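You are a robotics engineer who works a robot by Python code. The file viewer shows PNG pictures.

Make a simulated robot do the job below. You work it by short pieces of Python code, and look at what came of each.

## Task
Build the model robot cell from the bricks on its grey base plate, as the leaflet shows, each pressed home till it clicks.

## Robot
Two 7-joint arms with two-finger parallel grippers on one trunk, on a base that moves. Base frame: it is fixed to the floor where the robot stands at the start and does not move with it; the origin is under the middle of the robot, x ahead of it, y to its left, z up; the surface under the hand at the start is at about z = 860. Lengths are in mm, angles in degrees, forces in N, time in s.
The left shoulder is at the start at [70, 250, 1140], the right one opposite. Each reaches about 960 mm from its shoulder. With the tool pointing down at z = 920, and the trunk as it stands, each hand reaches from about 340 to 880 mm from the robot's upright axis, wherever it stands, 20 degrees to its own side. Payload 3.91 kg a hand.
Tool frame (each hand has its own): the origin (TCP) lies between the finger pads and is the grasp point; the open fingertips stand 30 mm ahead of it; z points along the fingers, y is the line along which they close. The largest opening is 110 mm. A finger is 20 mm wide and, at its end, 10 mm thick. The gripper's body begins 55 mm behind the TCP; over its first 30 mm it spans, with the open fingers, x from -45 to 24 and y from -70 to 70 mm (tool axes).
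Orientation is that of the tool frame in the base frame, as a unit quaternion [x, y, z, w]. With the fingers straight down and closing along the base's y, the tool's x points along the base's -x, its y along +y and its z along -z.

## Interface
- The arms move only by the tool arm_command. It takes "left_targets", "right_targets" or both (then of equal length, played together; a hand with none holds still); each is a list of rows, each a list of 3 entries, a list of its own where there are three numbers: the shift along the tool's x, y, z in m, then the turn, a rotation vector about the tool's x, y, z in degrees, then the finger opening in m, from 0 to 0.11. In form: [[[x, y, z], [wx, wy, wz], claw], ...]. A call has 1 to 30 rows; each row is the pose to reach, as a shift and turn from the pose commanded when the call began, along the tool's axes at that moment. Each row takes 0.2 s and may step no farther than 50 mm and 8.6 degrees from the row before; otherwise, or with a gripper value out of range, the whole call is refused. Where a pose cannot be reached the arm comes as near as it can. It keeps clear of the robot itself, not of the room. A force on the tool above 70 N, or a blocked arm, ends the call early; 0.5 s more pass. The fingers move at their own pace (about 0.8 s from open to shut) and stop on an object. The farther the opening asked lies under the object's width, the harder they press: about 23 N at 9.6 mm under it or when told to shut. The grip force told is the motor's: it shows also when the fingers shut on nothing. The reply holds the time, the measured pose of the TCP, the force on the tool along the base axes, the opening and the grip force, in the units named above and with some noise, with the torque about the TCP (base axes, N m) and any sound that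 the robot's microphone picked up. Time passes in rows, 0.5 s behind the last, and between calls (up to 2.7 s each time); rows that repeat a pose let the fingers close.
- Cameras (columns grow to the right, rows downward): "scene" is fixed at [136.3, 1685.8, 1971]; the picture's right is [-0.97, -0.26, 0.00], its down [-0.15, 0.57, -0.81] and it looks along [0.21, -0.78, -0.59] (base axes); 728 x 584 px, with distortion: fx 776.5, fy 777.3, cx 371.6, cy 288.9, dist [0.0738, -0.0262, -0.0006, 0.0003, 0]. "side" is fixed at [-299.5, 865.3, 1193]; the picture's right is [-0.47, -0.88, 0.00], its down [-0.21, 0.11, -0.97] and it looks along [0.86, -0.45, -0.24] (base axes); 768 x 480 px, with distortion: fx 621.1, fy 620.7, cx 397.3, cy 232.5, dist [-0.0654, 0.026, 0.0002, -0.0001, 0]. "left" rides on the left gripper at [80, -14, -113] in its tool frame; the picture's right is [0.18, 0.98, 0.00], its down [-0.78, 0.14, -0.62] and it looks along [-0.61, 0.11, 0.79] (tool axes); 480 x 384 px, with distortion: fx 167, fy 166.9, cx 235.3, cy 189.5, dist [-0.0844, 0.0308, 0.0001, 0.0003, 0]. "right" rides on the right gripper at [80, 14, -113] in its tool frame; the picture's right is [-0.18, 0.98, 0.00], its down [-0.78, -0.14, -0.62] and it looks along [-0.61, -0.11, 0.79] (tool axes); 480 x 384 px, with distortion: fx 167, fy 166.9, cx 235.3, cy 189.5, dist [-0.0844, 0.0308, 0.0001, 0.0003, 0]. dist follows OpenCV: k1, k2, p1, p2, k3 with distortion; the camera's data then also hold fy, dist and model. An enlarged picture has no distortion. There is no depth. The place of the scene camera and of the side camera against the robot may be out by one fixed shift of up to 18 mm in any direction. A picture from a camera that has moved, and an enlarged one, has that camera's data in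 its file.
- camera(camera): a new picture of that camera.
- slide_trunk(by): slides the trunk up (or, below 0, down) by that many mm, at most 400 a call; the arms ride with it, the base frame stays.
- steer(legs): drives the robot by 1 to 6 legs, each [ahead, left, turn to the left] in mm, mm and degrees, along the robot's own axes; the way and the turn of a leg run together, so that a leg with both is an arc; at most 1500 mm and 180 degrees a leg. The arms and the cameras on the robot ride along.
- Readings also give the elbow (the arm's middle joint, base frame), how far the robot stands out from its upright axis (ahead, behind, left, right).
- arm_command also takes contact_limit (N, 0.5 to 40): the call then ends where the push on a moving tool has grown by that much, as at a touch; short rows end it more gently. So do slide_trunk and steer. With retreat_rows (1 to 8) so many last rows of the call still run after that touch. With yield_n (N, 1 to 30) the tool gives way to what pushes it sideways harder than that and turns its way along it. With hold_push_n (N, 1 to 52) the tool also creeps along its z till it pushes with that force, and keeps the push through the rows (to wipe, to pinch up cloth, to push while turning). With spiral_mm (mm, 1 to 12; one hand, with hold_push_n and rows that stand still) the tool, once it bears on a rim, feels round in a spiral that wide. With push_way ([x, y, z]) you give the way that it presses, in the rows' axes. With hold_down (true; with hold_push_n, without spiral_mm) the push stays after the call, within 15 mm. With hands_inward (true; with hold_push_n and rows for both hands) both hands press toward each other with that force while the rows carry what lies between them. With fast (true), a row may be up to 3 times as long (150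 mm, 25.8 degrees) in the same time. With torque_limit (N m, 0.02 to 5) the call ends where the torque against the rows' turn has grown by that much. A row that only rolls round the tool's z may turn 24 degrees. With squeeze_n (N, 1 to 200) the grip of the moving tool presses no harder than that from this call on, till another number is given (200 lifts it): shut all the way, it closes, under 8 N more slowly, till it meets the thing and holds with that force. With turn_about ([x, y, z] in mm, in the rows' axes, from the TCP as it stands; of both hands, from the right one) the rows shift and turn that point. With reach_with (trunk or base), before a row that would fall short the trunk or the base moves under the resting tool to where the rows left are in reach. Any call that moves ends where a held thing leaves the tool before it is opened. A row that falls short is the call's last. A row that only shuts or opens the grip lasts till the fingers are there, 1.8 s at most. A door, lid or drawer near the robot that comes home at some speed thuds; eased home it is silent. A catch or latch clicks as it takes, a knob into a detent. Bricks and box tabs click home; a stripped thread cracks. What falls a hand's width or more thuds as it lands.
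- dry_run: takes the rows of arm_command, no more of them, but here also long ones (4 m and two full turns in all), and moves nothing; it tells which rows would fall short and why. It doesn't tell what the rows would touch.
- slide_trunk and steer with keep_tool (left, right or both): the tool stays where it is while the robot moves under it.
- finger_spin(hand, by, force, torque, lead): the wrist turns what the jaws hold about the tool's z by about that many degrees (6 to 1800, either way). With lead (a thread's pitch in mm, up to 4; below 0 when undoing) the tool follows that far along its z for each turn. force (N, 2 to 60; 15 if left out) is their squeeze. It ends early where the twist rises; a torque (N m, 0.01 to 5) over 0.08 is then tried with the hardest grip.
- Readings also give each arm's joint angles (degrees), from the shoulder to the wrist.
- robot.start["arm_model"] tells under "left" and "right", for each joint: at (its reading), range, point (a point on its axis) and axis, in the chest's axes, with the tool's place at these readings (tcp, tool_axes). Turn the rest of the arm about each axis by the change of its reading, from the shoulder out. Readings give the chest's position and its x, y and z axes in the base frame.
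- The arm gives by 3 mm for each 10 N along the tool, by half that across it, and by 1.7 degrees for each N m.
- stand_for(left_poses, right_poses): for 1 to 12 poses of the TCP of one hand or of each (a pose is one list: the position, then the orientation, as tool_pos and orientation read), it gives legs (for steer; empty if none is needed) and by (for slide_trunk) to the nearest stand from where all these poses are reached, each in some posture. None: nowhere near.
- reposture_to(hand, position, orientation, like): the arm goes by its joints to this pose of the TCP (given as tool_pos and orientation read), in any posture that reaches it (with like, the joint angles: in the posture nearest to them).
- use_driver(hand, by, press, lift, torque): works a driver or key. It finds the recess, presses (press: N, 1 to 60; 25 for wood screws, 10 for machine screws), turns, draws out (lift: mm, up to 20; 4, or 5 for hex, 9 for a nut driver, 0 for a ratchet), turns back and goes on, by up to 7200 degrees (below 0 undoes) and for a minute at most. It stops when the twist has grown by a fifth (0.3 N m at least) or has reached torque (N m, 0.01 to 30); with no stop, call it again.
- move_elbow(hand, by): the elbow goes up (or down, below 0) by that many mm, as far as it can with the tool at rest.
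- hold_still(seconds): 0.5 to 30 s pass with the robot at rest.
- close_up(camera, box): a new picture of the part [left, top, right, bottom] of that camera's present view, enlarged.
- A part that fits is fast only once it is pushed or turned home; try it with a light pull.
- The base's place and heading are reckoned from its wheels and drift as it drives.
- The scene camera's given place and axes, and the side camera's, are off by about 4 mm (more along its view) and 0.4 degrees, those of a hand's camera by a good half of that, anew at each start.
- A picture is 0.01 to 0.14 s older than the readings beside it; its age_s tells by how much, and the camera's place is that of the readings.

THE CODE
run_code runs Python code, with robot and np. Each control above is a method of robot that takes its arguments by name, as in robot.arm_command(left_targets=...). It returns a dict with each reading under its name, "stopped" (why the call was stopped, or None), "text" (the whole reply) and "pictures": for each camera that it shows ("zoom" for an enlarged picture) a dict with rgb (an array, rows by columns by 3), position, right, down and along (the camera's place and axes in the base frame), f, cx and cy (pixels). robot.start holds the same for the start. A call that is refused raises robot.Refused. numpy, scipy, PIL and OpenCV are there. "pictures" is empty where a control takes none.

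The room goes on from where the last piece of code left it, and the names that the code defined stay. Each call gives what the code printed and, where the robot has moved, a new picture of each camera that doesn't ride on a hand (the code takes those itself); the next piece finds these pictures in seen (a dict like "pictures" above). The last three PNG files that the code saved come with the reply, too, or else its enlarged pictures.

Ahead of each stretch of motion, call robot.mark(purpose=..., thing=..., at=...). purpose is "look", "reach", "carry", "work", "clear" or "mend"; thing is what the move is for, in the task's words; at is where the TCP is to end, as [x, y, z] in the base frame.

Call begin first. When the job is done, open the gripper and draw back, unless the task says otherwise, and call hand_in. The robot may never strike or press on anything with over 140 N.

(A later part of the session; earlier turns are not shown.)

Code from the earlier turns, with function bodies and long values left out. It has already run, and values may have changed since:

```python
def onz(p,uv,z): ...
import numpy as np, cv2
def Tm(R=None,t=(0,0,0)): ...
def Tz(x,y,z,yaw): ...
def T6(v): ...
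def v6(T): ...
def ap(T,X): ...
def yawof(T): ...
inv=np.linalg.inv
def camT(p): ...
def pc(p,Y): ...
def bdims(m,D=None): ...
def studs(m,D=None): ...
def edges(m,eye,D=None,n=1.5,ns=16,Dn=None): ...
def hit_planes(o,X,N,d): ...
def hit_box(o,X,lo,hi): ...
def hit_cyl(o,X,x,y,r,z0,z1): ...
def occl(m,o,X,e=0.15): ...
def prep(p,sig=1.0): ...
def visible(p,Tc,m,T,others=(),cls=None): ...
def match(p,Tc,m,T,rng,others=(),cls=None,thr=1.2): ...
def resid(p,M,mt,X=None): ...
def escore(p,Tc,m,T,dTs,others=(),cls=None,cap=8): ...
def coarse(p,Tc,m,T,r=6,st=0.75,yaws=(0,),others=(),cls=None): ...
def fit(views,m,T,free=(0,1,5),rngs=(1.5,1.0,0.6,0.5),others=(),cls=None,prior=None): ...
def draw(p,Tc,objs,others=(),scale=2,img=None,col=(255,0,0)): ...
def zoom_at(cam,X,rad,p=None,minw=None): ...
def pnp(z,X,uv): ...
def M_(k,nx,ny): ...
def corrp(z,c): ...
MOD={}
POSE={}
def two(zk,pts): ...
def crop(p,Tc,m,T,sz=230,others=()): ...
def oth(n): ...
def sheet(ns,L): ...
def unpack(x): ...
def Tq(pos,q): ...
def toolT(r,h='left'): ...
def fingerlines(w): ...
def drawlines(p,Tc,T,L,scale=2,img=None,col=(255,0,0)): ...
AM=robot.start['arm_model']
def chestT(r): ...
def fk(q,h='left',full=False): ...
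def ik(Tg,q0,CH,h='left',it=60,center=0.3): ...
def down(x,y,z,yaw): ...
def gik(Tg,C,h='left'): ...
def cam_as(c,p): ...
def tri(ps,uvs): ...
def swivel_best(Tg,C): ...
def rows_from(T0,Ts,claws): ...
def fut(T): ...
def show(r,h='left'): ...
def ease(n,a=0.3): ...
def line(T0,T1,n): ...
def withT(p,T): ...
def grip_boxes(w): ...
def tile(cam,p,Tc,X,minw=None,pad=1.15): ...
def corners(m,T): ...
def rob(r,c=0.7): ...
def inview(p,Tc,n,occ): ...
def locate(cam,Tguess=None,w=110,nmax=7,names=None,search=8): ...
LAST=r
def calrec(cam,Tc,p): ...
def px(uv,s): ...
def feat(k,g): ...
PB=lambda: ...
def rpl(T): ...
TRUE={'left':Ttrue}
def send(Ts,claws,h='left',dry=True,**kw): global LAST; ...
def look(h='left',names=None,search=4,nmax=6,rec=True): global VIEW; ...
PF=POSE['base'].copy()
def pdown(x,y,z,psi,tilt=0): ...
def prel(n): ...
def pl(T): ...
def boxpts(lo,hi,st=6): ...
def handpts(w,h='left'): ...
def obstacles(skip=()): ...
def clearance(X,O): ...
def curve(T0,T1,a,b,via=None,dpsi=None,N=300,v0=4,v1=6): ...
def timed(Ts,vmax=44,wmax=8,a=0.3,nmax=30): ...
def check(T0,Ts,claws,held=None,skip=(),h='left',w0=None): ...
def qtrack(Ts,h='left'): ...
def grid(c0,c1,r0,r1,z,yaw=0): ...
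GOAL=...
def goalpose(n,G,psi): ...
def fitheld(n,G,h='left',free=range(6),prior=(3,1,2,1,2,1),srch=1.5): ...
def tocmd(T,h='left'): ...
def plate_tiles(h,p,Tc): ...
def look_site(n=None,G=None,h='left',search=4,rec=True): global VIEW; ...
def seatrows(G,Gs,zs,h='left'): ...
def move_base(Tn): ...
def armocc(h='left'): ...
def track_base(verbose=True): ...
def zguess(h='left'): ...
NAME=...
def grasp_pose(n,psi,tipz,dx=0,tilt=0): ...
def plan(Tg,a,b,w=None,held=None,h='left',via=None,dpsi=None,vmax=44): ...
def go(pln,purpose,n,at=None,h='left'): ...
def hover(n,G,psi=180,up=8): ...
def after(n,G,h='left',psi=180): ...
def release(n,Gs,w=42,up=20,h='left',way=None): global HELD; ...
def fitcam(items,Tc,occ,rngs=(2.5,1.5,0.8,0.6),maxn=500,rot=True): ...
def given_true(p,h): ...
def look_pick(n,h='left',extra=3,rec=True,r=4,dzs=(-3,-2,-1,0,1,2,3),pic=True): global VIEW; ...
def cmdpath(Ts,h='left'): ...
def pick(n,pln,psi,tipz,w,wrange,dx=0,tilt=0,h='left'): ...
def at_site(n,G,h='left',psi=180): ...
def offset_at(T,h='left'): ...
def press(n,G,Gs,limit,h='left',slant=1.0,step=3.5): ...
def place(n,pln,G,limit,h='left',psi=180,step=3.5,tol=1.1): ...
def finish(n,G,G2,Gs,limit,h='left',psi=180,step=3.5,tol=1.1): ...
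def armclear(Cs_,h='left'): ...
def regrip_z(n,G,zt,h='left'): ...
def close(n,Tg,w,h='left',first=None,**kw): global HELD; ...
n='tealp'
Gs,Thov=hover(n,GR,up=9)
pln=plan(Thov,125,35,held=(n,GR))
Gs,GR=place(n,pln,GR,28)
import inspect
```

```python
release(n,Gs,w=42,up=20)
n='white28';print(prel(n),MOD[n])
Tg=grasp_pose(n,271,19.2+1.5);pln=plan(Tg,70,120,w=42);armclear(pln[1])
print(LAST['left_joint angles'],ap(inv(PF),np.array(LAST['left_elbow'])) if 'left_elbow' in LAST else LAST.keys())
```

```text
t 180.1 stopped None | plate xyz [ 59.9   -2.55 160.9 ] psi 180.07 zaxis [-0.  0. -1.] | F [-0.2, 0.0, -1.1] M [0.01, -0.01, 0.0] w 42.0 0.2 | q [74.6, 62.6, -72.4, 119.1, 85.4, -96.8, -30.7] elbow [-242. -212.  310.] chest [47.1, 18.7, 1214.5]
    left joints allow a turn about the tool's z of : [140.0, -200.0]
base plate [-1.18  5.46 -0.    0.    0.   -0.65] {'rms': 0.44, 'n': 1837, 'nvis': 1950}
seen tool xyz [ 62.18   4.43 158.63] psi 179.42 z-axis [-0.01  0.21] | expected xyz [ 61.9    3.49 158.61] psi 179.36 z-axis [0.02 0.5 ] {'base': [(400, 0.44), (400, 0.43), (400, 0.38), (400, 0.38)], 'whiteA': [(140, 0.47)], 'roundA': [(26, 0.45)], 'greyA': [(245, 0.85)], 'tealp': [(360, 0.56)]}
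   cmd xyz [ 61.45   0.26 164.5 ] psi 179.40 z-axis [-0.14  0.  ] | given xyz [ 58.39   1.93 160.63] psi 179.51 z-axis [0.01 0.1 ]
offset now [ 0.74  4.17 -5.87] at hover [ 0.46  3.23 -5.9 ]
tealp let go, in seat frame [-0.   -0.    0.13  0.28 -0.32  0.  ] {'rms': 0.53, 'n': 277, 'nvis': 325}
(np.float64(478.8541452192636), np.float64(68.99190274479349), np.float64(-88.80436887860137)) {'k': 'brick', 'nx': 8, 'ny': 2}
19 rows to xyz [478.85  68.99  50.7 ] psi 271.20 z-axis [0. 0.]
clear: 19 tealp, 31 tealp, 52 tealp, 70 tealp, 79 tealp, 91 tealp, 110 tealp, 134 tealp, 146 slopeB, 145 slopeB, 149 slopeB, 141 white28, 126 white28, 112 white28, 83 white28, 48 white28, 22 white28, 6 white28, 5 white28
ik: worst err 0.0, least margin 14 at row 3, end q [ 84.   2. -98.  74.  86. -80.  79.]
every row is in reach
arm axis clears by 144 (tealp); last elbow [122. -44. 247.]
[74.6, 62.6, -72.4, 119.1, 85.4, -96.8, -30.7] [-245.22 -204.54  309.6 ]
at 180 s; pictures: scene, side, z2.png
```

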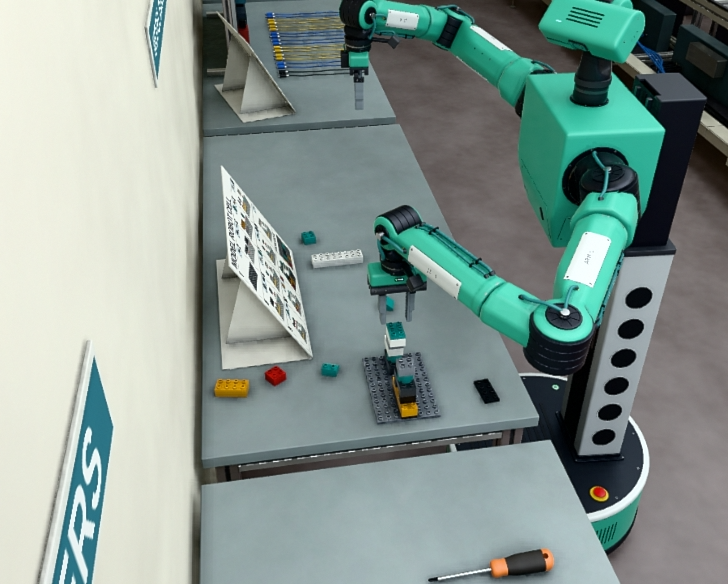

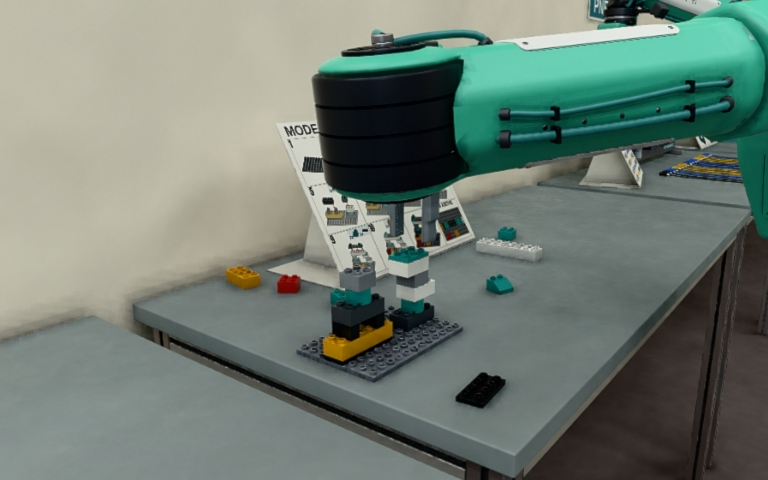

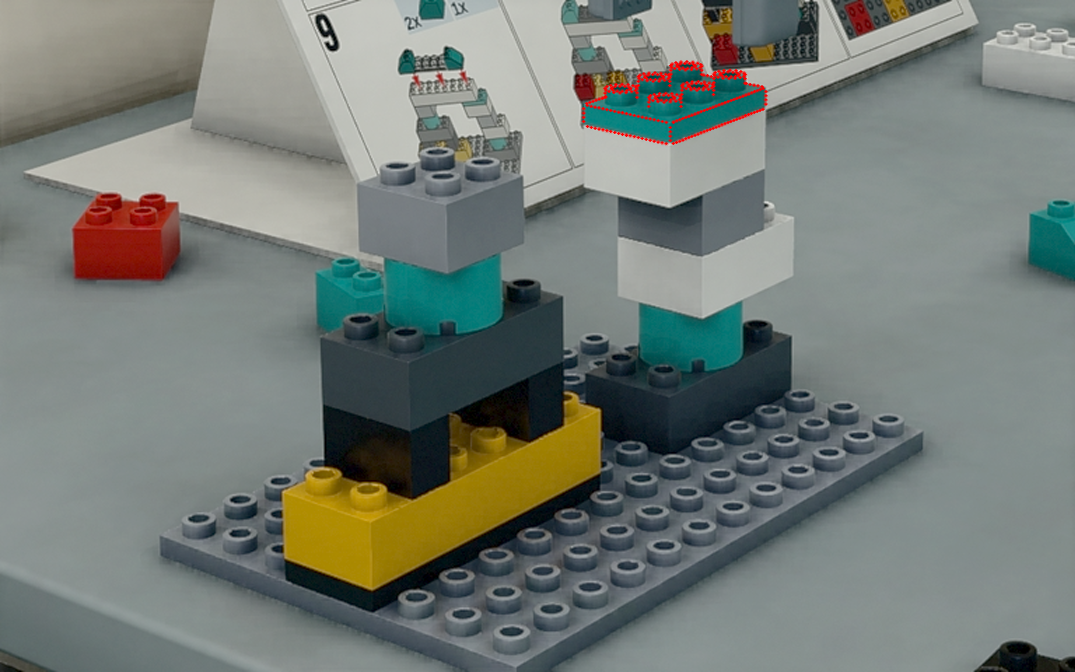

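```python
print(np.array(AM['left']['range']).T)
C=chestT(LAST);q0=np.array(LAST['left_joint angles'])
def elb(q,h='left'): return ap(inv(PF)@C,fk(q,h,True)[1][3])
def raise_q(q,by,h='left'):
    T=C@fk(q,h);z0=elb(q,h)[2];q=q.copy()
    for i in range(400):
        Tt,pts,axs=fk(q,h,True);J=np.vstack([np.cross(axs,Tt[:3,3]-pts).T/300,axs.T]);nv=np.linalg.svd(J)[2][-1]
        if elb(q+nv*0.5,h)[2]<elb(q,h)[2]: nv=-nv
        if elb(q,h)[2]-z0>=by: break
        q,_,_=ik(T,q+nv*1.0,C,h,it=3,center=0)
    return q
def site(n,dz,psi=180,tilt=0):
    T=inv(PF)@POSE['base']@GOAL[n];return pdown(T[0,3],T[1,3],T[2,3]+dz,psi,tilt)@Tm(None,(0,0,-30))
seq=[('white28',grasp_pose('white28',271,20)),('site',site('white28',20)),('bp24',grasp_pose('bp24',186,7)),('site',site('bp24',7)),('slopeA',grasp_pose('slopeA',159,8)),('site',site('slopeA',8)),('slopeB',grasp_pose('slopeB',254,8)),('site',site('slopeB',8)),('red',grasp_pose('red',214,8,tilt=15)),('site',site('red',8,270,15))]
for by in (0,70,140):
    q=raise_q(q0,by) if by else q0.copy();T0=TRUE['left'];print('raise',by,q.round(0),elb(q).round(0))
    for nm,T1 in seq:
        a=max(40,PF[2,3]+230-T0[2,3]);b=max(40,PF[2,3]+230-T1[2,3]);mm=1e9;me=0;zmin=1e9
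        for T in curve(T0,T1,a,b,N=30):
            q,e,mg=ik(T,q,C,it=10,center=0);mm=min(mm,mg);me=max(me,e)
        print('  ',nm,q.round(0),'elbow',elb(q).round(0),'margin %.0f err %.1f'%(mm,me));T0=T1
```

```text
[[ -66.  -23. -147.    2. -164. -115. -172.]
 [ 170.  147.  147.  144.  164.  115.  172.]]
raise 0 [ 75.  63. -72. 119.  85. -97. -31.] [-245. -204.  311.]
   white28 [ 74.   1. -85.  73.  74. -89.  77.] elbow [126. -43. 251.] margin 10 err 0.0
   site [ 73.  70. -72. 116.  86. -95. -40.] elbow [-271. -246.  320.] margin 11 err 0.0
   bp24 [ 60.  92. -88. 137.  69. -71. -31.] elbow [-314. -386.  355.] margin 2 err 0.0
   site [ 74.  70. -71. 116.  87. -96. -40.] elbow [-271. -246.  321.] margin 2 err 0.0
   slopeA [ 68.  47. -77.  88.  76. -86. -67.] elbow [-172. -136.  257.] margin 11 err 0.0
   site [ 74.  64. -71. 118.  86. -97. -33.] elbow [-250. -212.  312.] margin 11 err 0.0
   slopeB [ 68.  33. -85. 112.  71. -90.  66.] elbow [-90. -89. 232.] margin 10 err 0.0
   site [ 73.  75. -70. 114.  87. -94. -47.] elbow [-286. -277.  329.] margin 10 err 0.0
   red [ 68.  40. -71.  66.  80. -74. -29.] elbow [-134. -111.  244.] margin 13 err 0.0
   site [ 57.  86. -79. 126.  63. -64.  51.] elbow [-309. -355.  337.] margin 14 err 0.0
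raise 70 [  98.   63. -100.  119.   91.  -86.  -30.] [-247. -203.  381.]
   white28 [  89.   -0. -107.   73.   94.  -73.   78.] elbow [137. -30. 344.] margin 23 err 0.0
   site [  98.   70. -101.  116.   91.  -86.  -40.] elbow [-272. -246.  376.] margin 23 err 0.0
   bp24 [  89.   92. -116.  137.   69.  -72.  -31.] elbow [-314. -389.  349.] margin 2 err 0.0
   site [  99.   70. -101.  116.   92.  -86.  -40.] elbow [-272. -246.  378.] margin 2 err 0.0
   slopeA [  86.   47. -103.   88.   88.  -74.  -65.] elbow [-170. -119.  332.] margin 22 err 0.0
   site [  99.   65. -101.  118.   92.  -86.  -33.] elbow [-253. -212.  383.] margin 23 err 0.0
   slopeB [  89.   31. -110.  112.   82.  -72.   70.] elbow [-74. -59. 348.] margin 24 err 0.0
   site [ 100.   75. -102.  114.   92.  -87.  -47.] elbow [-287. -277.  375.] margin 22 err 0.0
   red [ 83.  41. -99.  66.  98. -62. -29.] elbow [-138.  -96.  316.] margin 22 err 0.0
   site [  92.   86. -115.  126.   63.  -61.   52.] elbow [-309. -349.  351.] margin 14 err 0.0
raise 140 [ 118.   59. -126.  119.   97.  -74.  -31.] [-233. -201.  453.]
   white28 [ 102.   -7. -127.   73.  116.  -58.   74.] elbow [179. -44. 427.] margin 16 err 0.0
   site [ 120.   67. -128.  116.   96.  -76.  -40.] elbow [-263. -242.  435.] margin 16 err 0.0
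   bp24 [ 120.   93. -146.  137.   69.  -73.  -32.] elbow [-315. -394.  339.] margin 1 err 0.0
   site [ 122.   66. -129.  116.   97.  -76.  -41.] elbow [-262. -244.  440.] margin 1 err 0.0
   slopeA [ 100.   42. -126.   88.  100.  -62.  -66.] elbow [-147. -103.  400.] margin 18 err 0.0
   site [ 121.   60. -128.  118.   99.  -74.  -34.] elbow [-238. -210.  457.] margin 19 err 0.0
   slopeB [ 109.   20. -134.  112.   95.  -49.   71.] elbow [ -7. -53. 468.] margin 13 err 0.0
   site [ 126.   72. -133.  114.   97.  -78.  -48.] elbow [-279. -275.  429.] margin 13 err 0.0
   red [  95.   37. -124.   66.  117.  -51.  -33.] elbow [-118.  -82.  376.] margin 14 err 0.0
   site [ 122.   84. -147.  126.   64.  -58.   54.] elbow [-306. -340.  372.] margin 0 err 0.0
at 180 s; pictures: none, as the robot has not moved
```

```python
robot.mark(purpose='reach',thing=NAME['white28'],at=TRUE['left'][:3,3].round().tolist())
r=robot.move_elbow(hand='left',by=70);LAST=r;show(r,'left');print(r['text'][:300])
look_site(None,None,'left',rec=True)
n='white28';Tg=grasp_pose(n,271,19.2+1.5);pln=plan(Tg,60,110,w=42);armclear(pln[1])
```

```text
t 181.5 stopped None | plate xyz [ 61.45  -3.12 161.  ] psi 180.23 zaxis [-0.  0. -1.] | F [-0.2, 0.2, -0.2] M [-0.03, 0.0, 0.02] w 42.0 0.2 | q [97.0, 63.3, -99.7, 119.1, 90.8, -85.6, -30.3] elbow [-246. -214.  379.] chest [46.4, 19.0, 1215.6]
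t: 181.5
left_tool_pos: [401.3, 477.5, 1018.8]
left_orientation: [0.54, 0.842, 0.002, 0.0]
left_ft_force: [-0.2, 0.2, -0.2]
left_ft_torque: [-0.03, 0.0, 0.02]
left_grip_width: 42.0
left_grasp_force: 0.2
left_joint angles: [97.0, 63.3, -99.7, 119.1, 90.8, -85.6, -30.3]
left_elbow: [81.7, 670.1, 1237.
seen tool xyz [ 62.16   4.13 158.03] psi 179.38 z-axis [-0.02  0.17] | expected xyz [ 62.18   4.43 158.63] psi 179.42 z-axis [-0.01  0.21] {'base': [(400, 0.46), (400, 0.43), (400, 0.38), (400, 0.39)], 'whiteA': [(140, 0.48)], 'roundA': [(26, 0.56)], 'greyA': [(244, 0.83)], 'tealp': [(360, 0.54)]}
   cmd xyz [ 61.45   0.26 164.53] psi 179.40 z-axis [-0.14  0.  ] | given xyz [ 59.51  -0.32 159.8 ] psi 179.55 z-axis [-0.06 -0.04]
18 rows to xyz [478.85  68.99  50.7 ] psi 271.20 z-axis [0. 0.]
clear: 18 tealp, 31 tealp, 52 tealp, 64 tealp, 73 tealp, 90 tealp, 114 tealp, 138 slopeB, 135 slopeB, 136 slopeB, 141 slopeB, 122 white28, 109 white28, 87 white28, 52 white28, 23 white28, 7 white28, 5 white28
ik: worst err 0.0, least margin 24 at row 17, end q [  87.    1. -103.   74.   91.  -76.   79.]
every row is in reach
arm axis clears by 217 (leaflet); last elbow [130. -30. 339.]
at 181 s; pictures: scene, side, 893_zoom.png, 894_zoom.png, 895_zoom.png
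```

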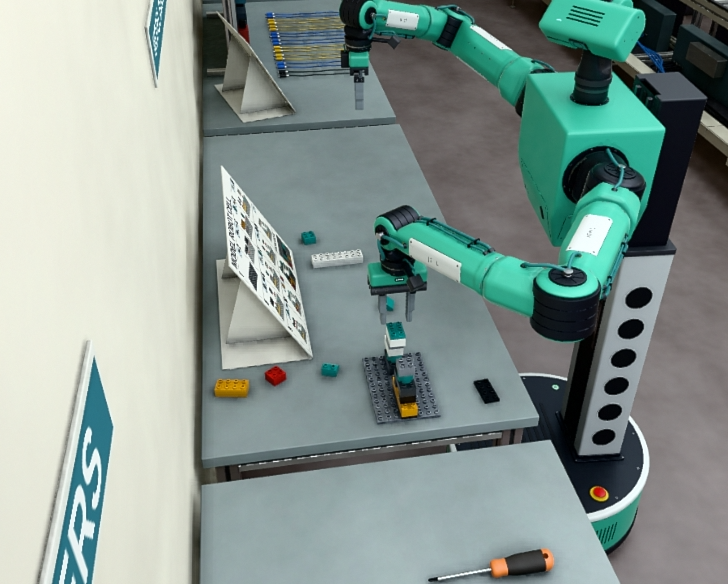

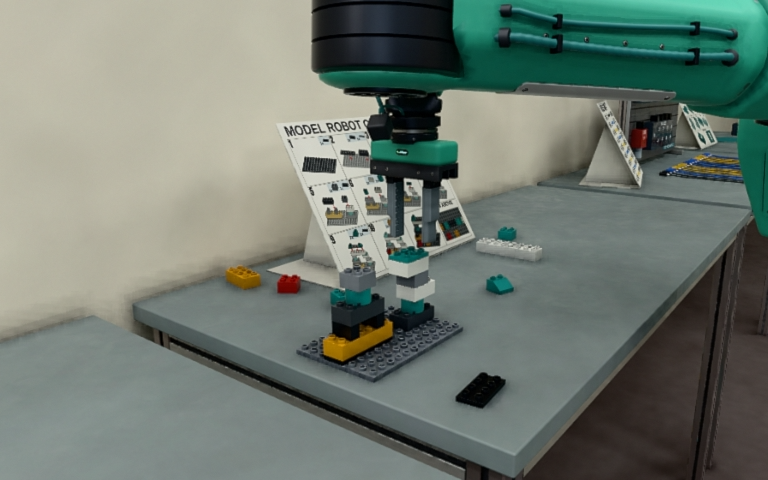

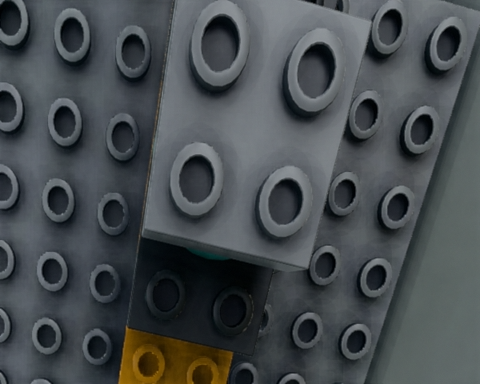

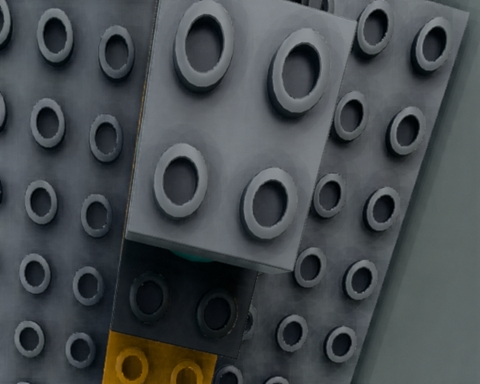

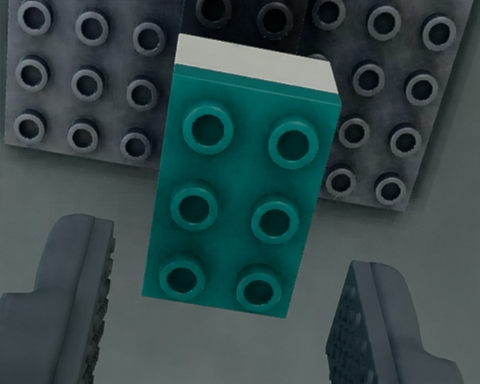

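```python
GR=pick(n,pln,271,19.2+0.9,18,(23,26.5))
Gs,Thov=hover(n,GR,psi=180,up=9);pln=plan(Thov,120,50,held=(n,GR));armclear(pln[1])
```

```text
t 186.1 stopped None | plate xyz [473.72  69.84  52.8 ] psi 271.81 zaxis [-0. -0. -1.] | F [-0.7, -0.5, 0.4] M [0.04, -0.01, -0.04] w 42.0 0.1 | q [86.8, 1.3, -102.9, 74.0, 90.5, -76.8, 78.9] elbow [127. -35. 335.] chest [48.7, 17.5, 1215.7]
    left joints allow a turn about the tool's z of : [250.0, -90.0]
seen tool xyz [478.01  70.8   51.93] psi 270.96 z-axis [-0.21 -0.09] | expected xyz [478.85  68.99  50.7 ] psi 271.20 z-axis [ 0. -0.] {'white28': [(300, 0.33)]}
   cmd xyz [475.77  67.17  57.19] psi 271.28 z-axis [ 0.08 -0.1 ] | given xyz [473.73  70.28  54.08] psi 271.16 z-axis [-0.1  -0.03]
held white28 in tool [ 1.72 -1.07 51.93] rot [0.21 0.09 0.06] {'rms': 0.3, 'n': 655, 'nvis': 669}
left to go [-1.23 -1.58 -1.83]
t 187.6 stopped None | plate xyz [475.59  67.67  50.6 ] psi 271.93 zaxis [ 0. -0. -1.] | F [-0.5, -0.1, 1.8] M [0.02, -0.11, -0.03] w 24.9 14.3 | q [86.6, 1.4, -102.9, 74.5, 90.1, -76.3, 79.4] elbow [128. -33. 331.] chest [48.3, 17.4, 1215.8]
    left_mean force : [0.33, 0.24, 0.93]
    right_mean force : [0.17, 0.16, -0.01]
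    left joints allow a turn about the tool's z of : [250.0, -90.0]
seen tool xyz [478.81  68.01  50.14] psi 271.08 z-axis [0.17 0.03] | expected xyz [478.92  69.02  50.1 ] psi 270.96 z-axis [-0.21 -0.09] {'white28': [(300, 0.3)]}
   cmd xyz [476.69  65.38  55.36] psi 271.28 z-axis [ 0.08 -0.1 ] | given xyz [474.19  68.12  51.96] psi 271.27 z-axis [0.27 0.09]
held white28 in tool [-0.98 -0.08 50.14] rot [-0.17 -0.03 -0.16] {'rms': 0.3, 'n': 545, 'nvis': 569}
grip [-0.97 -0.08 50.12]
19 rows to xyz [ -2.17   5.7  168.42] psi 179.51 z-axis [ 0.03 -0.17]
clear: 3 table, 15 table, 37 table, 67 table, 90 leaflet, 102 leaflet, 111 leaflet, 111 slopeB, 114 slopeB, 118 slopeB, 78 tealp, 46 tealp, 40 tealp, 43 tealp, 46 tealp, 45 tealp, 28 tealp, 11 tealp, 4 tealp
ik: worst err 0.0, least margin 23 at row 15, end q [ 98.  71. -98. 117.  92. -88. -40.]
every row is in reach
arm axis clears by 221 (leaflet); last elbow [-273. -250.  375.]
at 188 s; pictures: scene, side, z1.png
```

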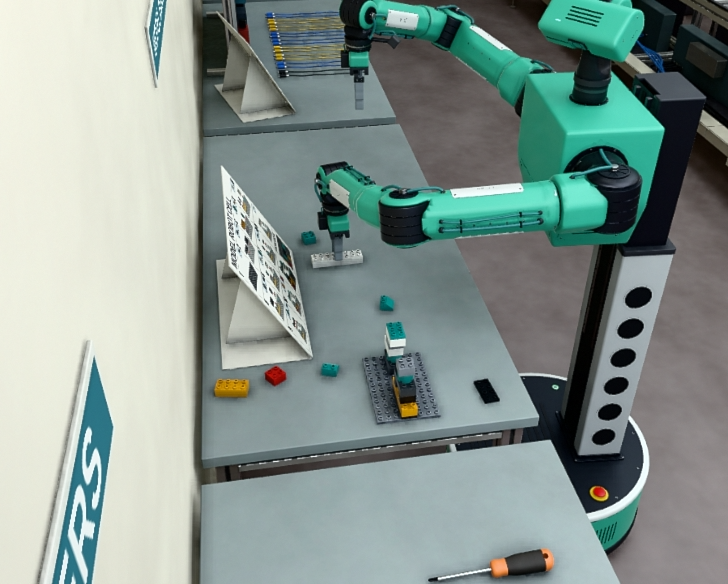

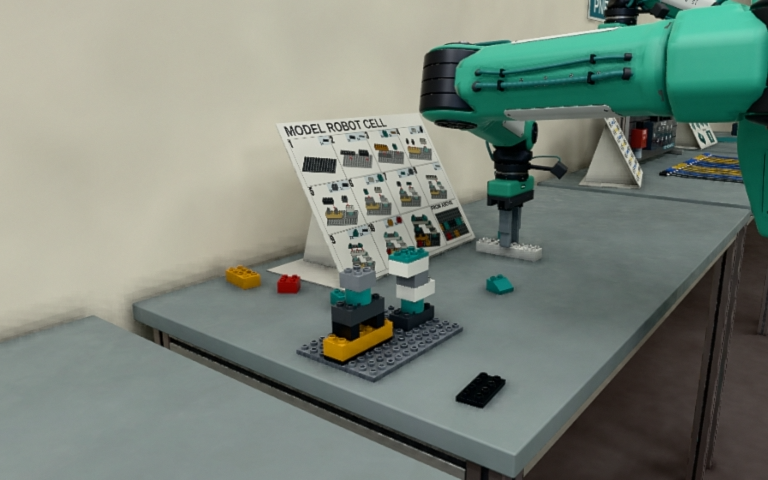

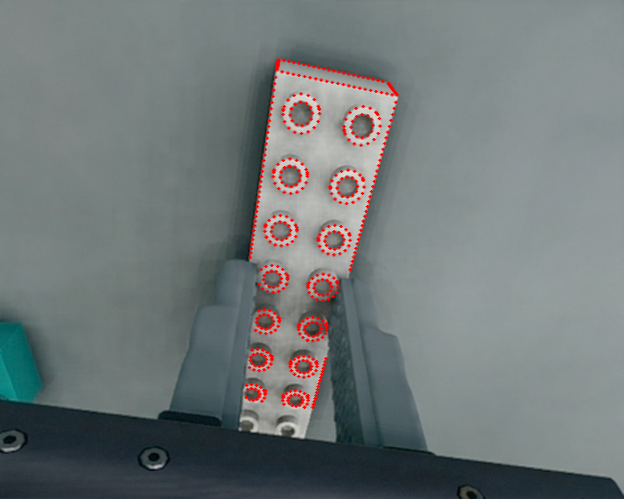

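```python
Gs,GR=place(n,pln,GR,36)
```

```text
t 192.4 stopped None | plate xyz [ -4.37  -2.   167.8 ] psi 180.32 zaxis [-0.   -0.01 -1.  ] | F [0.1, 0.5, -0.5] M [-0.01, -0.04, 0.01] w 24.9 13.8 | q [95.8, 71.2, -96.6, 117.1, 91.1, -88.3, -39.7] elbow [-274. -257.  372.] chest [47.0, 20.4, 1216.1]
    left joints allow a turn about the tool's z of : [130.0, -210.0]
base plate [-1.23  5.43 -0.    0.    0.   -0.66] {'rms': 0.45, 'n': 1821, 'nvis': 1954}
seen tool xyz [ -2.36   5.86 166.59] psi 179.52 z-axis [ 0.13 -0.06] | expected xyz [ -2.17   5.7  168.42] psi 179.51 z-axis [ 0.03 -0.17] {'base': [(400, 0.36), (400, 0.36), (400, 0.38), (384, 0.4)], 'roundA': [(12, 0.58)], 'greyA': [(120, 0.68)]}
   cmd xyz [ -2.89   1.58 173.68] psi 179.59 z-axis [-0.07 -0.24] | given xyz [ -5.49   2.54 169.07] psi 179.63 z-axis [ 0.11 -0.36]
held white28 in tool [-0.97 -0.2  50.12] rot [-0.17 -0.03 -0.23] {'rms': 0.29, 'n': 547, 'nvis': 570}
brick in seat frame (hand cam) [ 0.05 -0.17  7.17 -0.11  0.1  -0.05]
   two cameras [ 0.51 -0.14  8.16 -0.11  0.1  -0.04] 542 553 0.53
t 195.4 stopped stopped in row 13 (left hand): the force on the tool changed by as much as was asked; the commanded pose now lies on the row's line, as far along as the tool got | plate xyz [ -4.06  -1.87 159.8 ] psi 180.4 zaxis [-0. -0. -1.] | F [1.4, 1.4, 1.8] M [0.02, -0.02, -0.04] w 24.9 13.9 | q [94.3, 71.3, -96.2, 117.2, 90.0, -87.5, -39.7] elbow [-275. -256.  369.] chest [47.1, 20.1, 1215.7]
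    left joints allow a turn about the tool's z of : [130.0, -210.0]
    heard : click
    stopped in row 13 (left hand) : the force on the tool changed by as much as was asked; the commanded pose now lies on the row's line, as far along as the tool got
base plate [-1.58  6.35 -0.    0.    0.   -0.62] {'rms': 0.45, 'n': 1823, 'nvis': 1959}
brick in seat frame (side cam) [-0.    0.   -0.1   0.44  0.03 -0.  ] {'rms': 0.67, 'n': 546, 'nvis': 587}
seen tool xyz [ -2.63   6.54 158.18] psi 179.51 z-axis [0.01 0.07] | expected xyz [ -2.12   5.7  158.02] psi 179.52 z-axis [ 0.13 -0.06] {'base': [(400, 0.36), (400, 0.36), (400, 0.42), (368, 0.36)], 'roundA': [(12, 0.6)], 'greyA': [(71, 0.24)]}
   cmd xyz [ -2.65   1.43 165.52] psi 179.59 z-axis [-0.07 -0.24] | given xyz [ -5.89   3.63 160.39] psi 179.58 z-axis [ 0.06 -0.02]
tool over its seat place [-0.25 -0.19 -0.24]
at 196 s; pictures: scene, side, z1.png, z2.png
```

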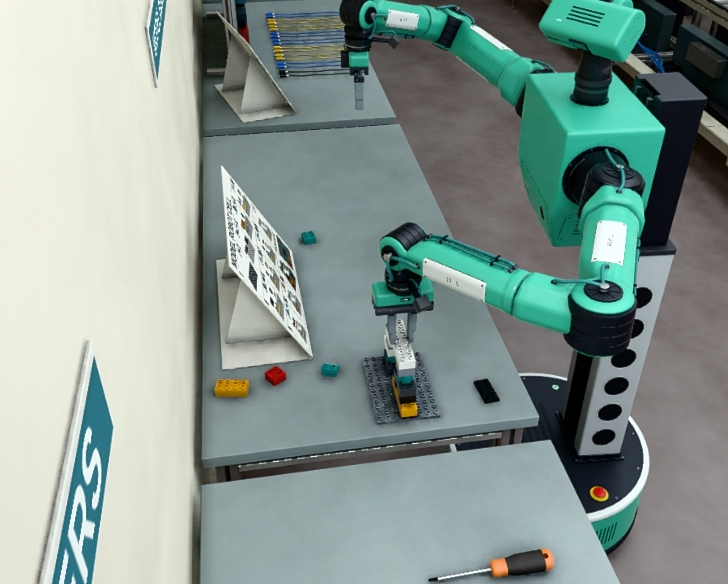

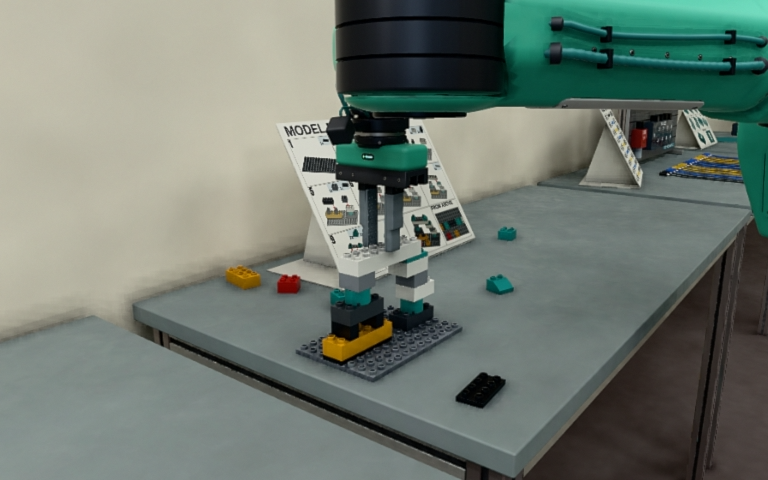

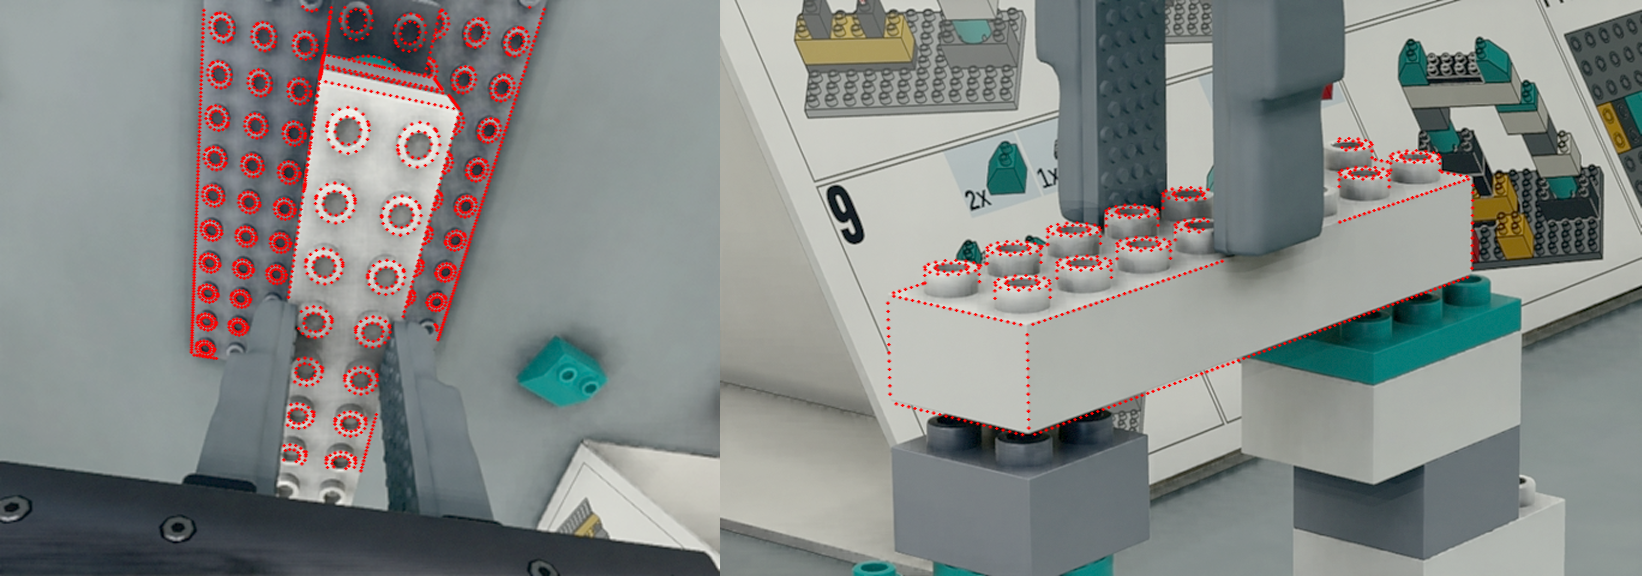

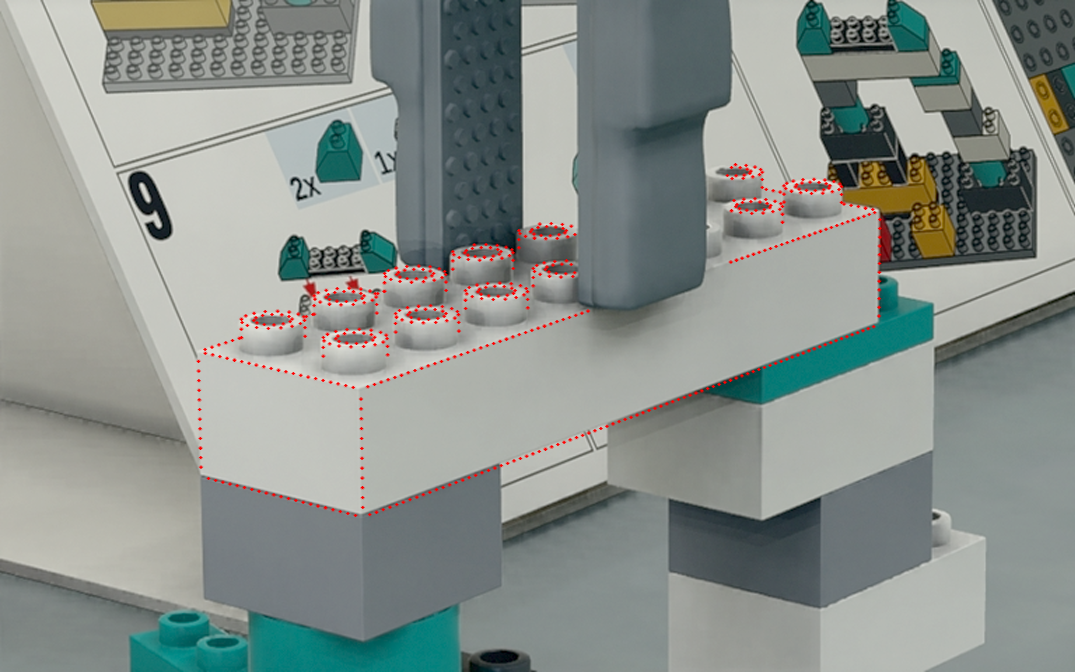

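```python
release(n,Gs,w=42,up=20)
n='bp24';print(prel(n),MOD[n])
Tg=grasp_pose(n,186,6.4+1.5);pln=plan(Tg,14,70,w=42,via=[(-15,-60,200),(-38,-140,160)]);armclear(pln[1])
```

```text
t 197.2 stopped None | plate xyz [ -3.24  -3.22 178.8 ] psi 180.36 zaxis [-0. -0. -1.] | F [0.1, 0.1, -0.3] M [-0.01, 0.0, -0.06] w 41.9 0.1 | q [95.6, 71.3, -94.8, 117.3, 91.6, -89.7, -39.6] elbow [-272. -259.  375.] chest [47.0, 20.4, 1216.1]
    left joints allow a turn about the tool's z of : [130.0, -210.0]
base plate [-1.65  5.84 -0.    0.    0.   -0.63] {'rms': 0.44, 'n': 1808, 'nvis': 1951}
seen tool xyz [ -2.14   5.68 176.78] psi 179.51 z-axis [-0.04  0.01] | expected xyz [ -2.12   5.7  176.28] psi 179.51 z-axis [0.01 0.07] {'base': [(400, 0.35), (400, 0.36), (400, 0.38), (400, 0.4)], 'roundA': [(12, 0.75)], 'greyA': [(119, 0.37)], 'tealp': [(70, 0.16)], 'white28': [(400, 0.39)]}
   cmd xyz [ -2.65   1.43 183.38] psi 179.59 z-axis [-0.07 -0.24] | given xyz [ -5.63   2.26 178.42] psi 179.59 z-axis [-0.02 -0.23]
offset now [ 0.5   4.25 -6.6 ] at hover [ 0.53  4.27 -7.1 ]
white28 let go, in seat frame [-0.    0.    0.06  0.56  0.07  0.  ] {'rms': 0.54, 'n': 622, 'nvis': 717}
(np.float64(-44.44545600677969), np.float64(-166.7213868305799), np.float64(-174.44886943763774)) {'k': 'plate', 'nx': 4, 'ny': 2}
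9 rows to xyz [ -44.45 -166.72   37.9 ] psi 185.55 z-axis [0. 0.]
clear: 19 white28, 28 white28, 30 white28, 48 white28, 78 white28, 79 bp24, 40 bp24, 10 bp24, 5 bp24
ik: worst err 0.0, least margin 3 at row 5, end q [  79.   92. -106.  138.   70.  -72.  -31.]
every row is in reach
arm axis clears by 190 (white28); last elbow [-316. -393.  353.]
at 197 s; pictures: scene, side, z2.png
```

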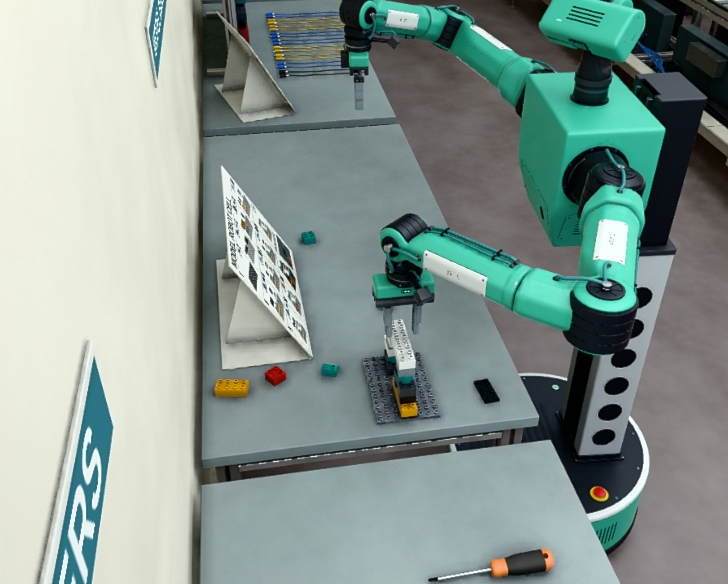

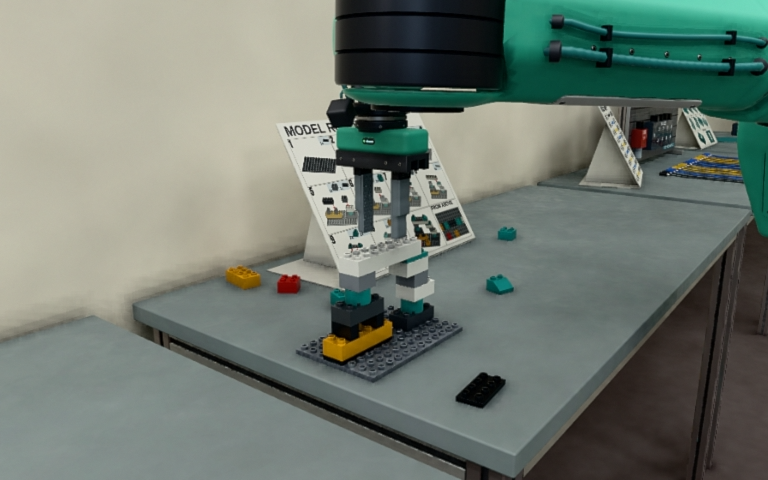

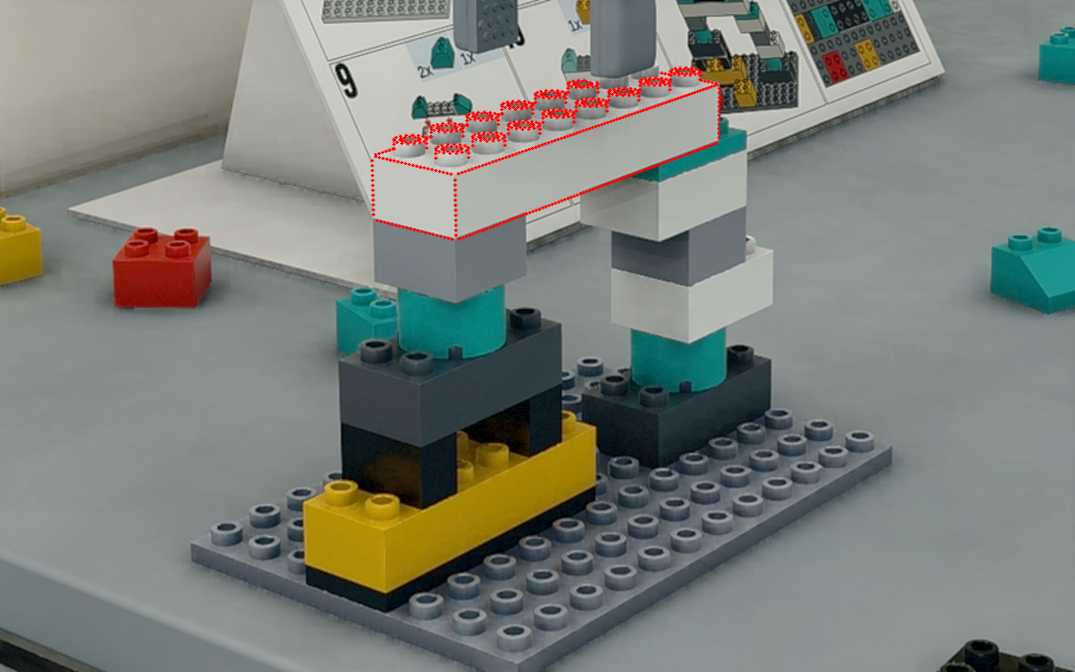

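```python
pln=plan(Tg,14,70,w=42,via=[(-15,-60,200),(-38,-140,160)],vmax=36)
GR=pick(n,pln,186,6.4+0.9,18,(23,26.5))
Gs,Thov=hover(n,GR,psi=180,up=9);pln=plan(Thov,70,34,held=(n,GR),via=[(-38,-140,160),(-15,-60,200)],vmax=36);armclear(pln[1])
```

```text
11 rows to xyz [ -44.45 -166.72   37.9 ] psi 185.55 z-axis [0. 0.]
clear: 18 white28, 26 white28, 31 white28, 34 white28, 53 white28, 78 white28, 89 white28, 58 bp24, 28 bp24, 7 bp24, 5 bp24
ik: worst err 0.0, least margin 3 at row 7, end q [  79.   92. -105.  138.   70.  -72.  -31.]
every row is in reach
t 199.7 stopped None | plate xyz [ -43.99 -175.94   40.5 ] psi 186.49 zaxis [ 0. -0. -1.] | F [0.5, -0.2, 0.1] M [0.06, -0.03, 0.02] w 41.9 0.1 | q [77.0, 92.5, -104.4, 138.1, 69.3, -71.8, -30.7] elbow [-313. -403.  355.] chest [46.8, 19.0, 1217.9]
    left joints allow a turn about the tool's z of : [140.0, -200.0]
seen tool xyz [ -46.73 -166.79   38.44] psi 185.61 z-axis [ 0.09 -0.1 ] | expected xyz [ -44.45 -166.72   37.9 ] psi 185.55 z-axis [-0. -0.] {'bp24': [(300, 0.54)], 'base': [(300, 0.48)]}
   cmd xyz [ -45.17 -170.68   45.  ] psi 185.63 z-axis [-0.09 -0.08] | given xyz [ -48.58 -169.98   40.33] psi 185.80 z-axis [ 0.15 -0.2 ]
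held bp24 in tool [-2.22 -0.09 38.44] rot [-0.11 -0.08 -0.12] {'rms': 0.52, 'n': 424, 'nvis': 454}
left to go [ 1.02 -2.04 -1.14]
t 201.1 stopped None | plate xyz [ -41.95 -174.34   39.  ] psi 186.48 zaxis [-0.   -0.01 -1.  ] | F [-0.5, -0.3, -0.6] M [-0.01, -0.02, 0.0] w 24.7 13.9 | q [76.9, 91.9, -104.4, 138.1, 69.2, -71.9, -29.9] elbow [-311. -394.  354.] chest [46.8, 18.9, 1217.9]
    left_mean force : [0.1, -0.01, 0.15]
    right_mean force : [0.01, -0.28, 0.12]
    left joints allow a turn about the tool's z of : [140.0, -200.0]
seen tool xyz [ -43.66 -166.52   37.39] psi 185.56 z-axis [ 0.03 -0.2 ] | expected xyz [ -44.46 -166.73   37.3 ] psi 185.61 z-axis [ 0.09 -0.1 ] {'bp24': [(300, 0.59)], 'base': [(300, 0.51)]}
   cmd xyz [ -42.9  -170.62   43.86] psi 185.63 z-axis [-0.09 -0.08] | given xyz [ -45.89 -168.99   38.41] psi 185.75 z-axis [ 0.09 -0.3 ]
held bp24 in tool [ 0.76 -0.05 37.39] rot [-0.2  -0.01 -0.25] {'rms': 0.53, 'n': 309, 'nvis': 350}
grip [ 0.78 -0.06 37.34]
11 rows to xyz [ -0.87   6.03 174.84] psi 179.61 z-axis [ 0.01 -0.2 ]
clear: 4 table, 20 table, 48 table, 81 table, 90 white28, 68 white28, 46 white28, 33 white28, 32 white28, 13 white28, 5 white28
ik: worst err 0.0, least margin 3 at row 2, end q [ 90.  71. -88. 117.  91. -92. -40.]
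every row is in reach
arm axis clears by 195 (white28); last elbow [-274. -247.  363.]
at 201 s; pictures: scene, side, z1.png
```

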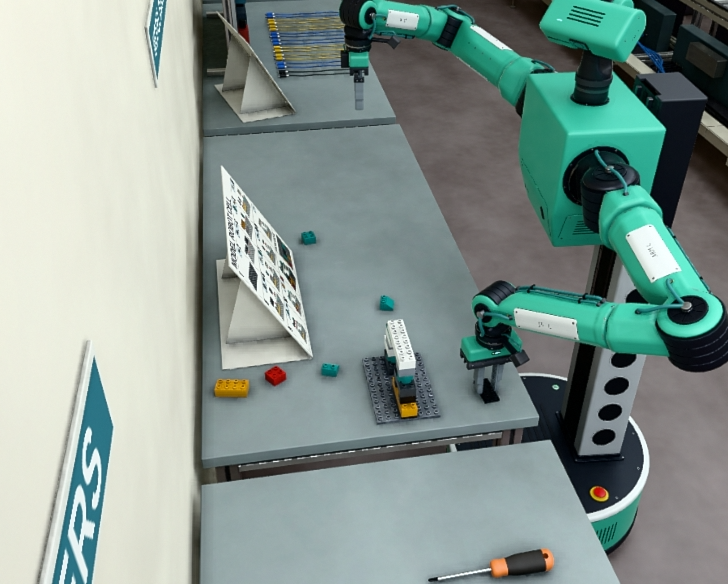

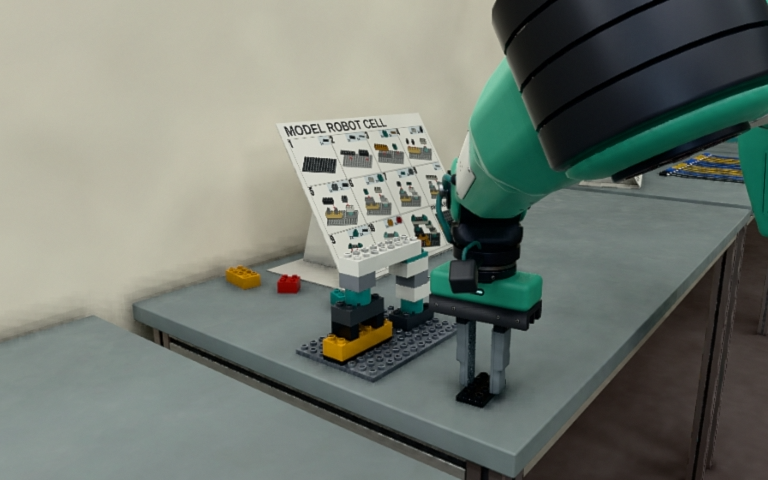

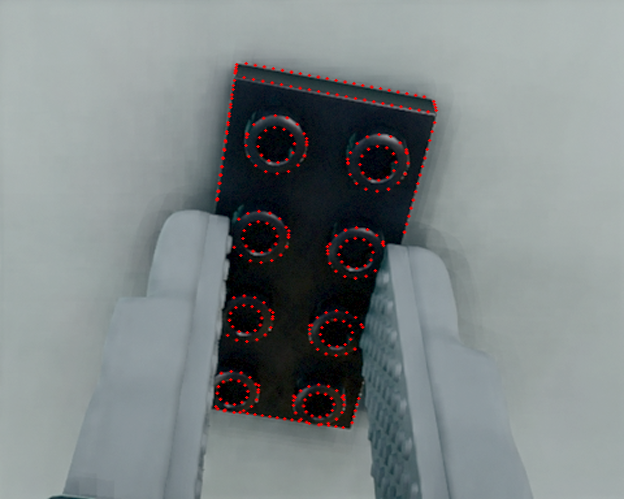

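```python
Gs,GR=place(n,pln,GR,35)
```

```text
t 203.8 stopped None | plate xyz [ -1.71  -2.38 175.7 ] psi 180.47 zaxis [ 0.   -0.01 -1.  ] | F [-0.2, 0.1, -0.1] M [0.02, -0.02, 0.0] w 24.7 14.1 | q [96.0, 71.0, -95.6, 117.0, 91.9, -89.2, -39.6] elbow [-274. -260.  371.] chest [46.8, 19.5, 1217.2]
    left joints allow a turn about the tool's z of : [130.0, -210.0]
base plate [-1.6   5.88 -0.    0.    0.   -0.64] {'rms': 0.45, 'n': 1825, 'nvis': 1954}
seen tool xyz [ -0.81   6.41 174.83] psi 179.60 z-axis [ 0.26 -0.2 ] | expected xyz [ -0.87   6.03 174.84] psi 179.61 z-axis [ 0.01 -0.2 ] {'base': [(400, 0.36), (400, 0.35), (400, 0.39), (400, 0.37)], 'roundA': [(12, 0.66)], 'greyA': [(68, 0.39)], 'white28': [(315, 0.38)]}
   cmd xyz [ -1.13   2.07 181.4 ] psi 179.70 z-axis [-0.1  -0.27] | given xyz [ -2.41   3.39 176.58] psi 179.76 z-axis [ 0.2  -0.45]
held bp24 in tool [ 0.69 -0.04 37.34] rot [-0.2  -0.01 -0.15] {'rms': 0.56, 'n': 310, 'nvis': 349}
brick in seat frame (hand cam) [-0.26 -0.36  8.99  0.    0.25  0.08]
   two cameras [ 0.37 -0.31  9.99  0.    0.25  0.03] 321 264 0.67
t 206.7 stopped stopped in row 12 (left hand): the force on the tool changed by as much as was asked; the commanded pose now lies on the row's line, as far along as the tool got | plate xyz [ -2.54  -1.74 166.9 ] psi 180.47 zaxis [-0.    0.01 -1.  ] | F [2.1, 0.9, 3.9] M [0.01, -0.01, 0.02] w 25.2 14.8 | q [94.3, 71.2, -95.3, 117.4, 90.2, -88.1, -39.4] elbow [-273. -261.  367.] chest [46.6, 19.1, 1216.9]
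    left joints allow a turn about the tool's z of : [130.0, -210.0]
    heard : click
    stopped in row 12 (left hand) : the force on the tool changed by as much as was asked; the commanded pose now lies on the row's line, as far along as the tool got
base plate [-2.22  6.97 -0.    0.    0.   -0.53] {'rms': 0.44, 'n': 1823, 'nvis': 1965}
brick in seat frame (side cam) [-0.   -0.    0.07  0.48 -0.07 -0.  ] {'rms': 0.62, 'n': 240, 'nvis': 265}
seen tool xyz [ -1.15   7.01 164.53] psi 179.59 z-axis [0.03 0.31] | expected xyz [ -0.71   6.09 164.24] psi 179.60 z-axis [ 0.26 -0.2 ] {'base': [(400, 0.34), (400, 0.35), (400, 0.38), (353, 0.35)], 'roundA': [(28, 0.47)], 'greyA': [(120, 0.39)], 'white28': [(352, 0.41)]}
   cmd xyz [ -1.03   1.75 171.4 ] psi 179.70 z-axis [-0.1  -0.27] | given xyz [ -4.36   2.95 166.85] psi 179.81 z-axis [0.01 0.15]
tool over its seat place [ 0.02 -0.18 -0.3 ]
at 207 s; pictures: scene, side, z1.png, z2.png
```

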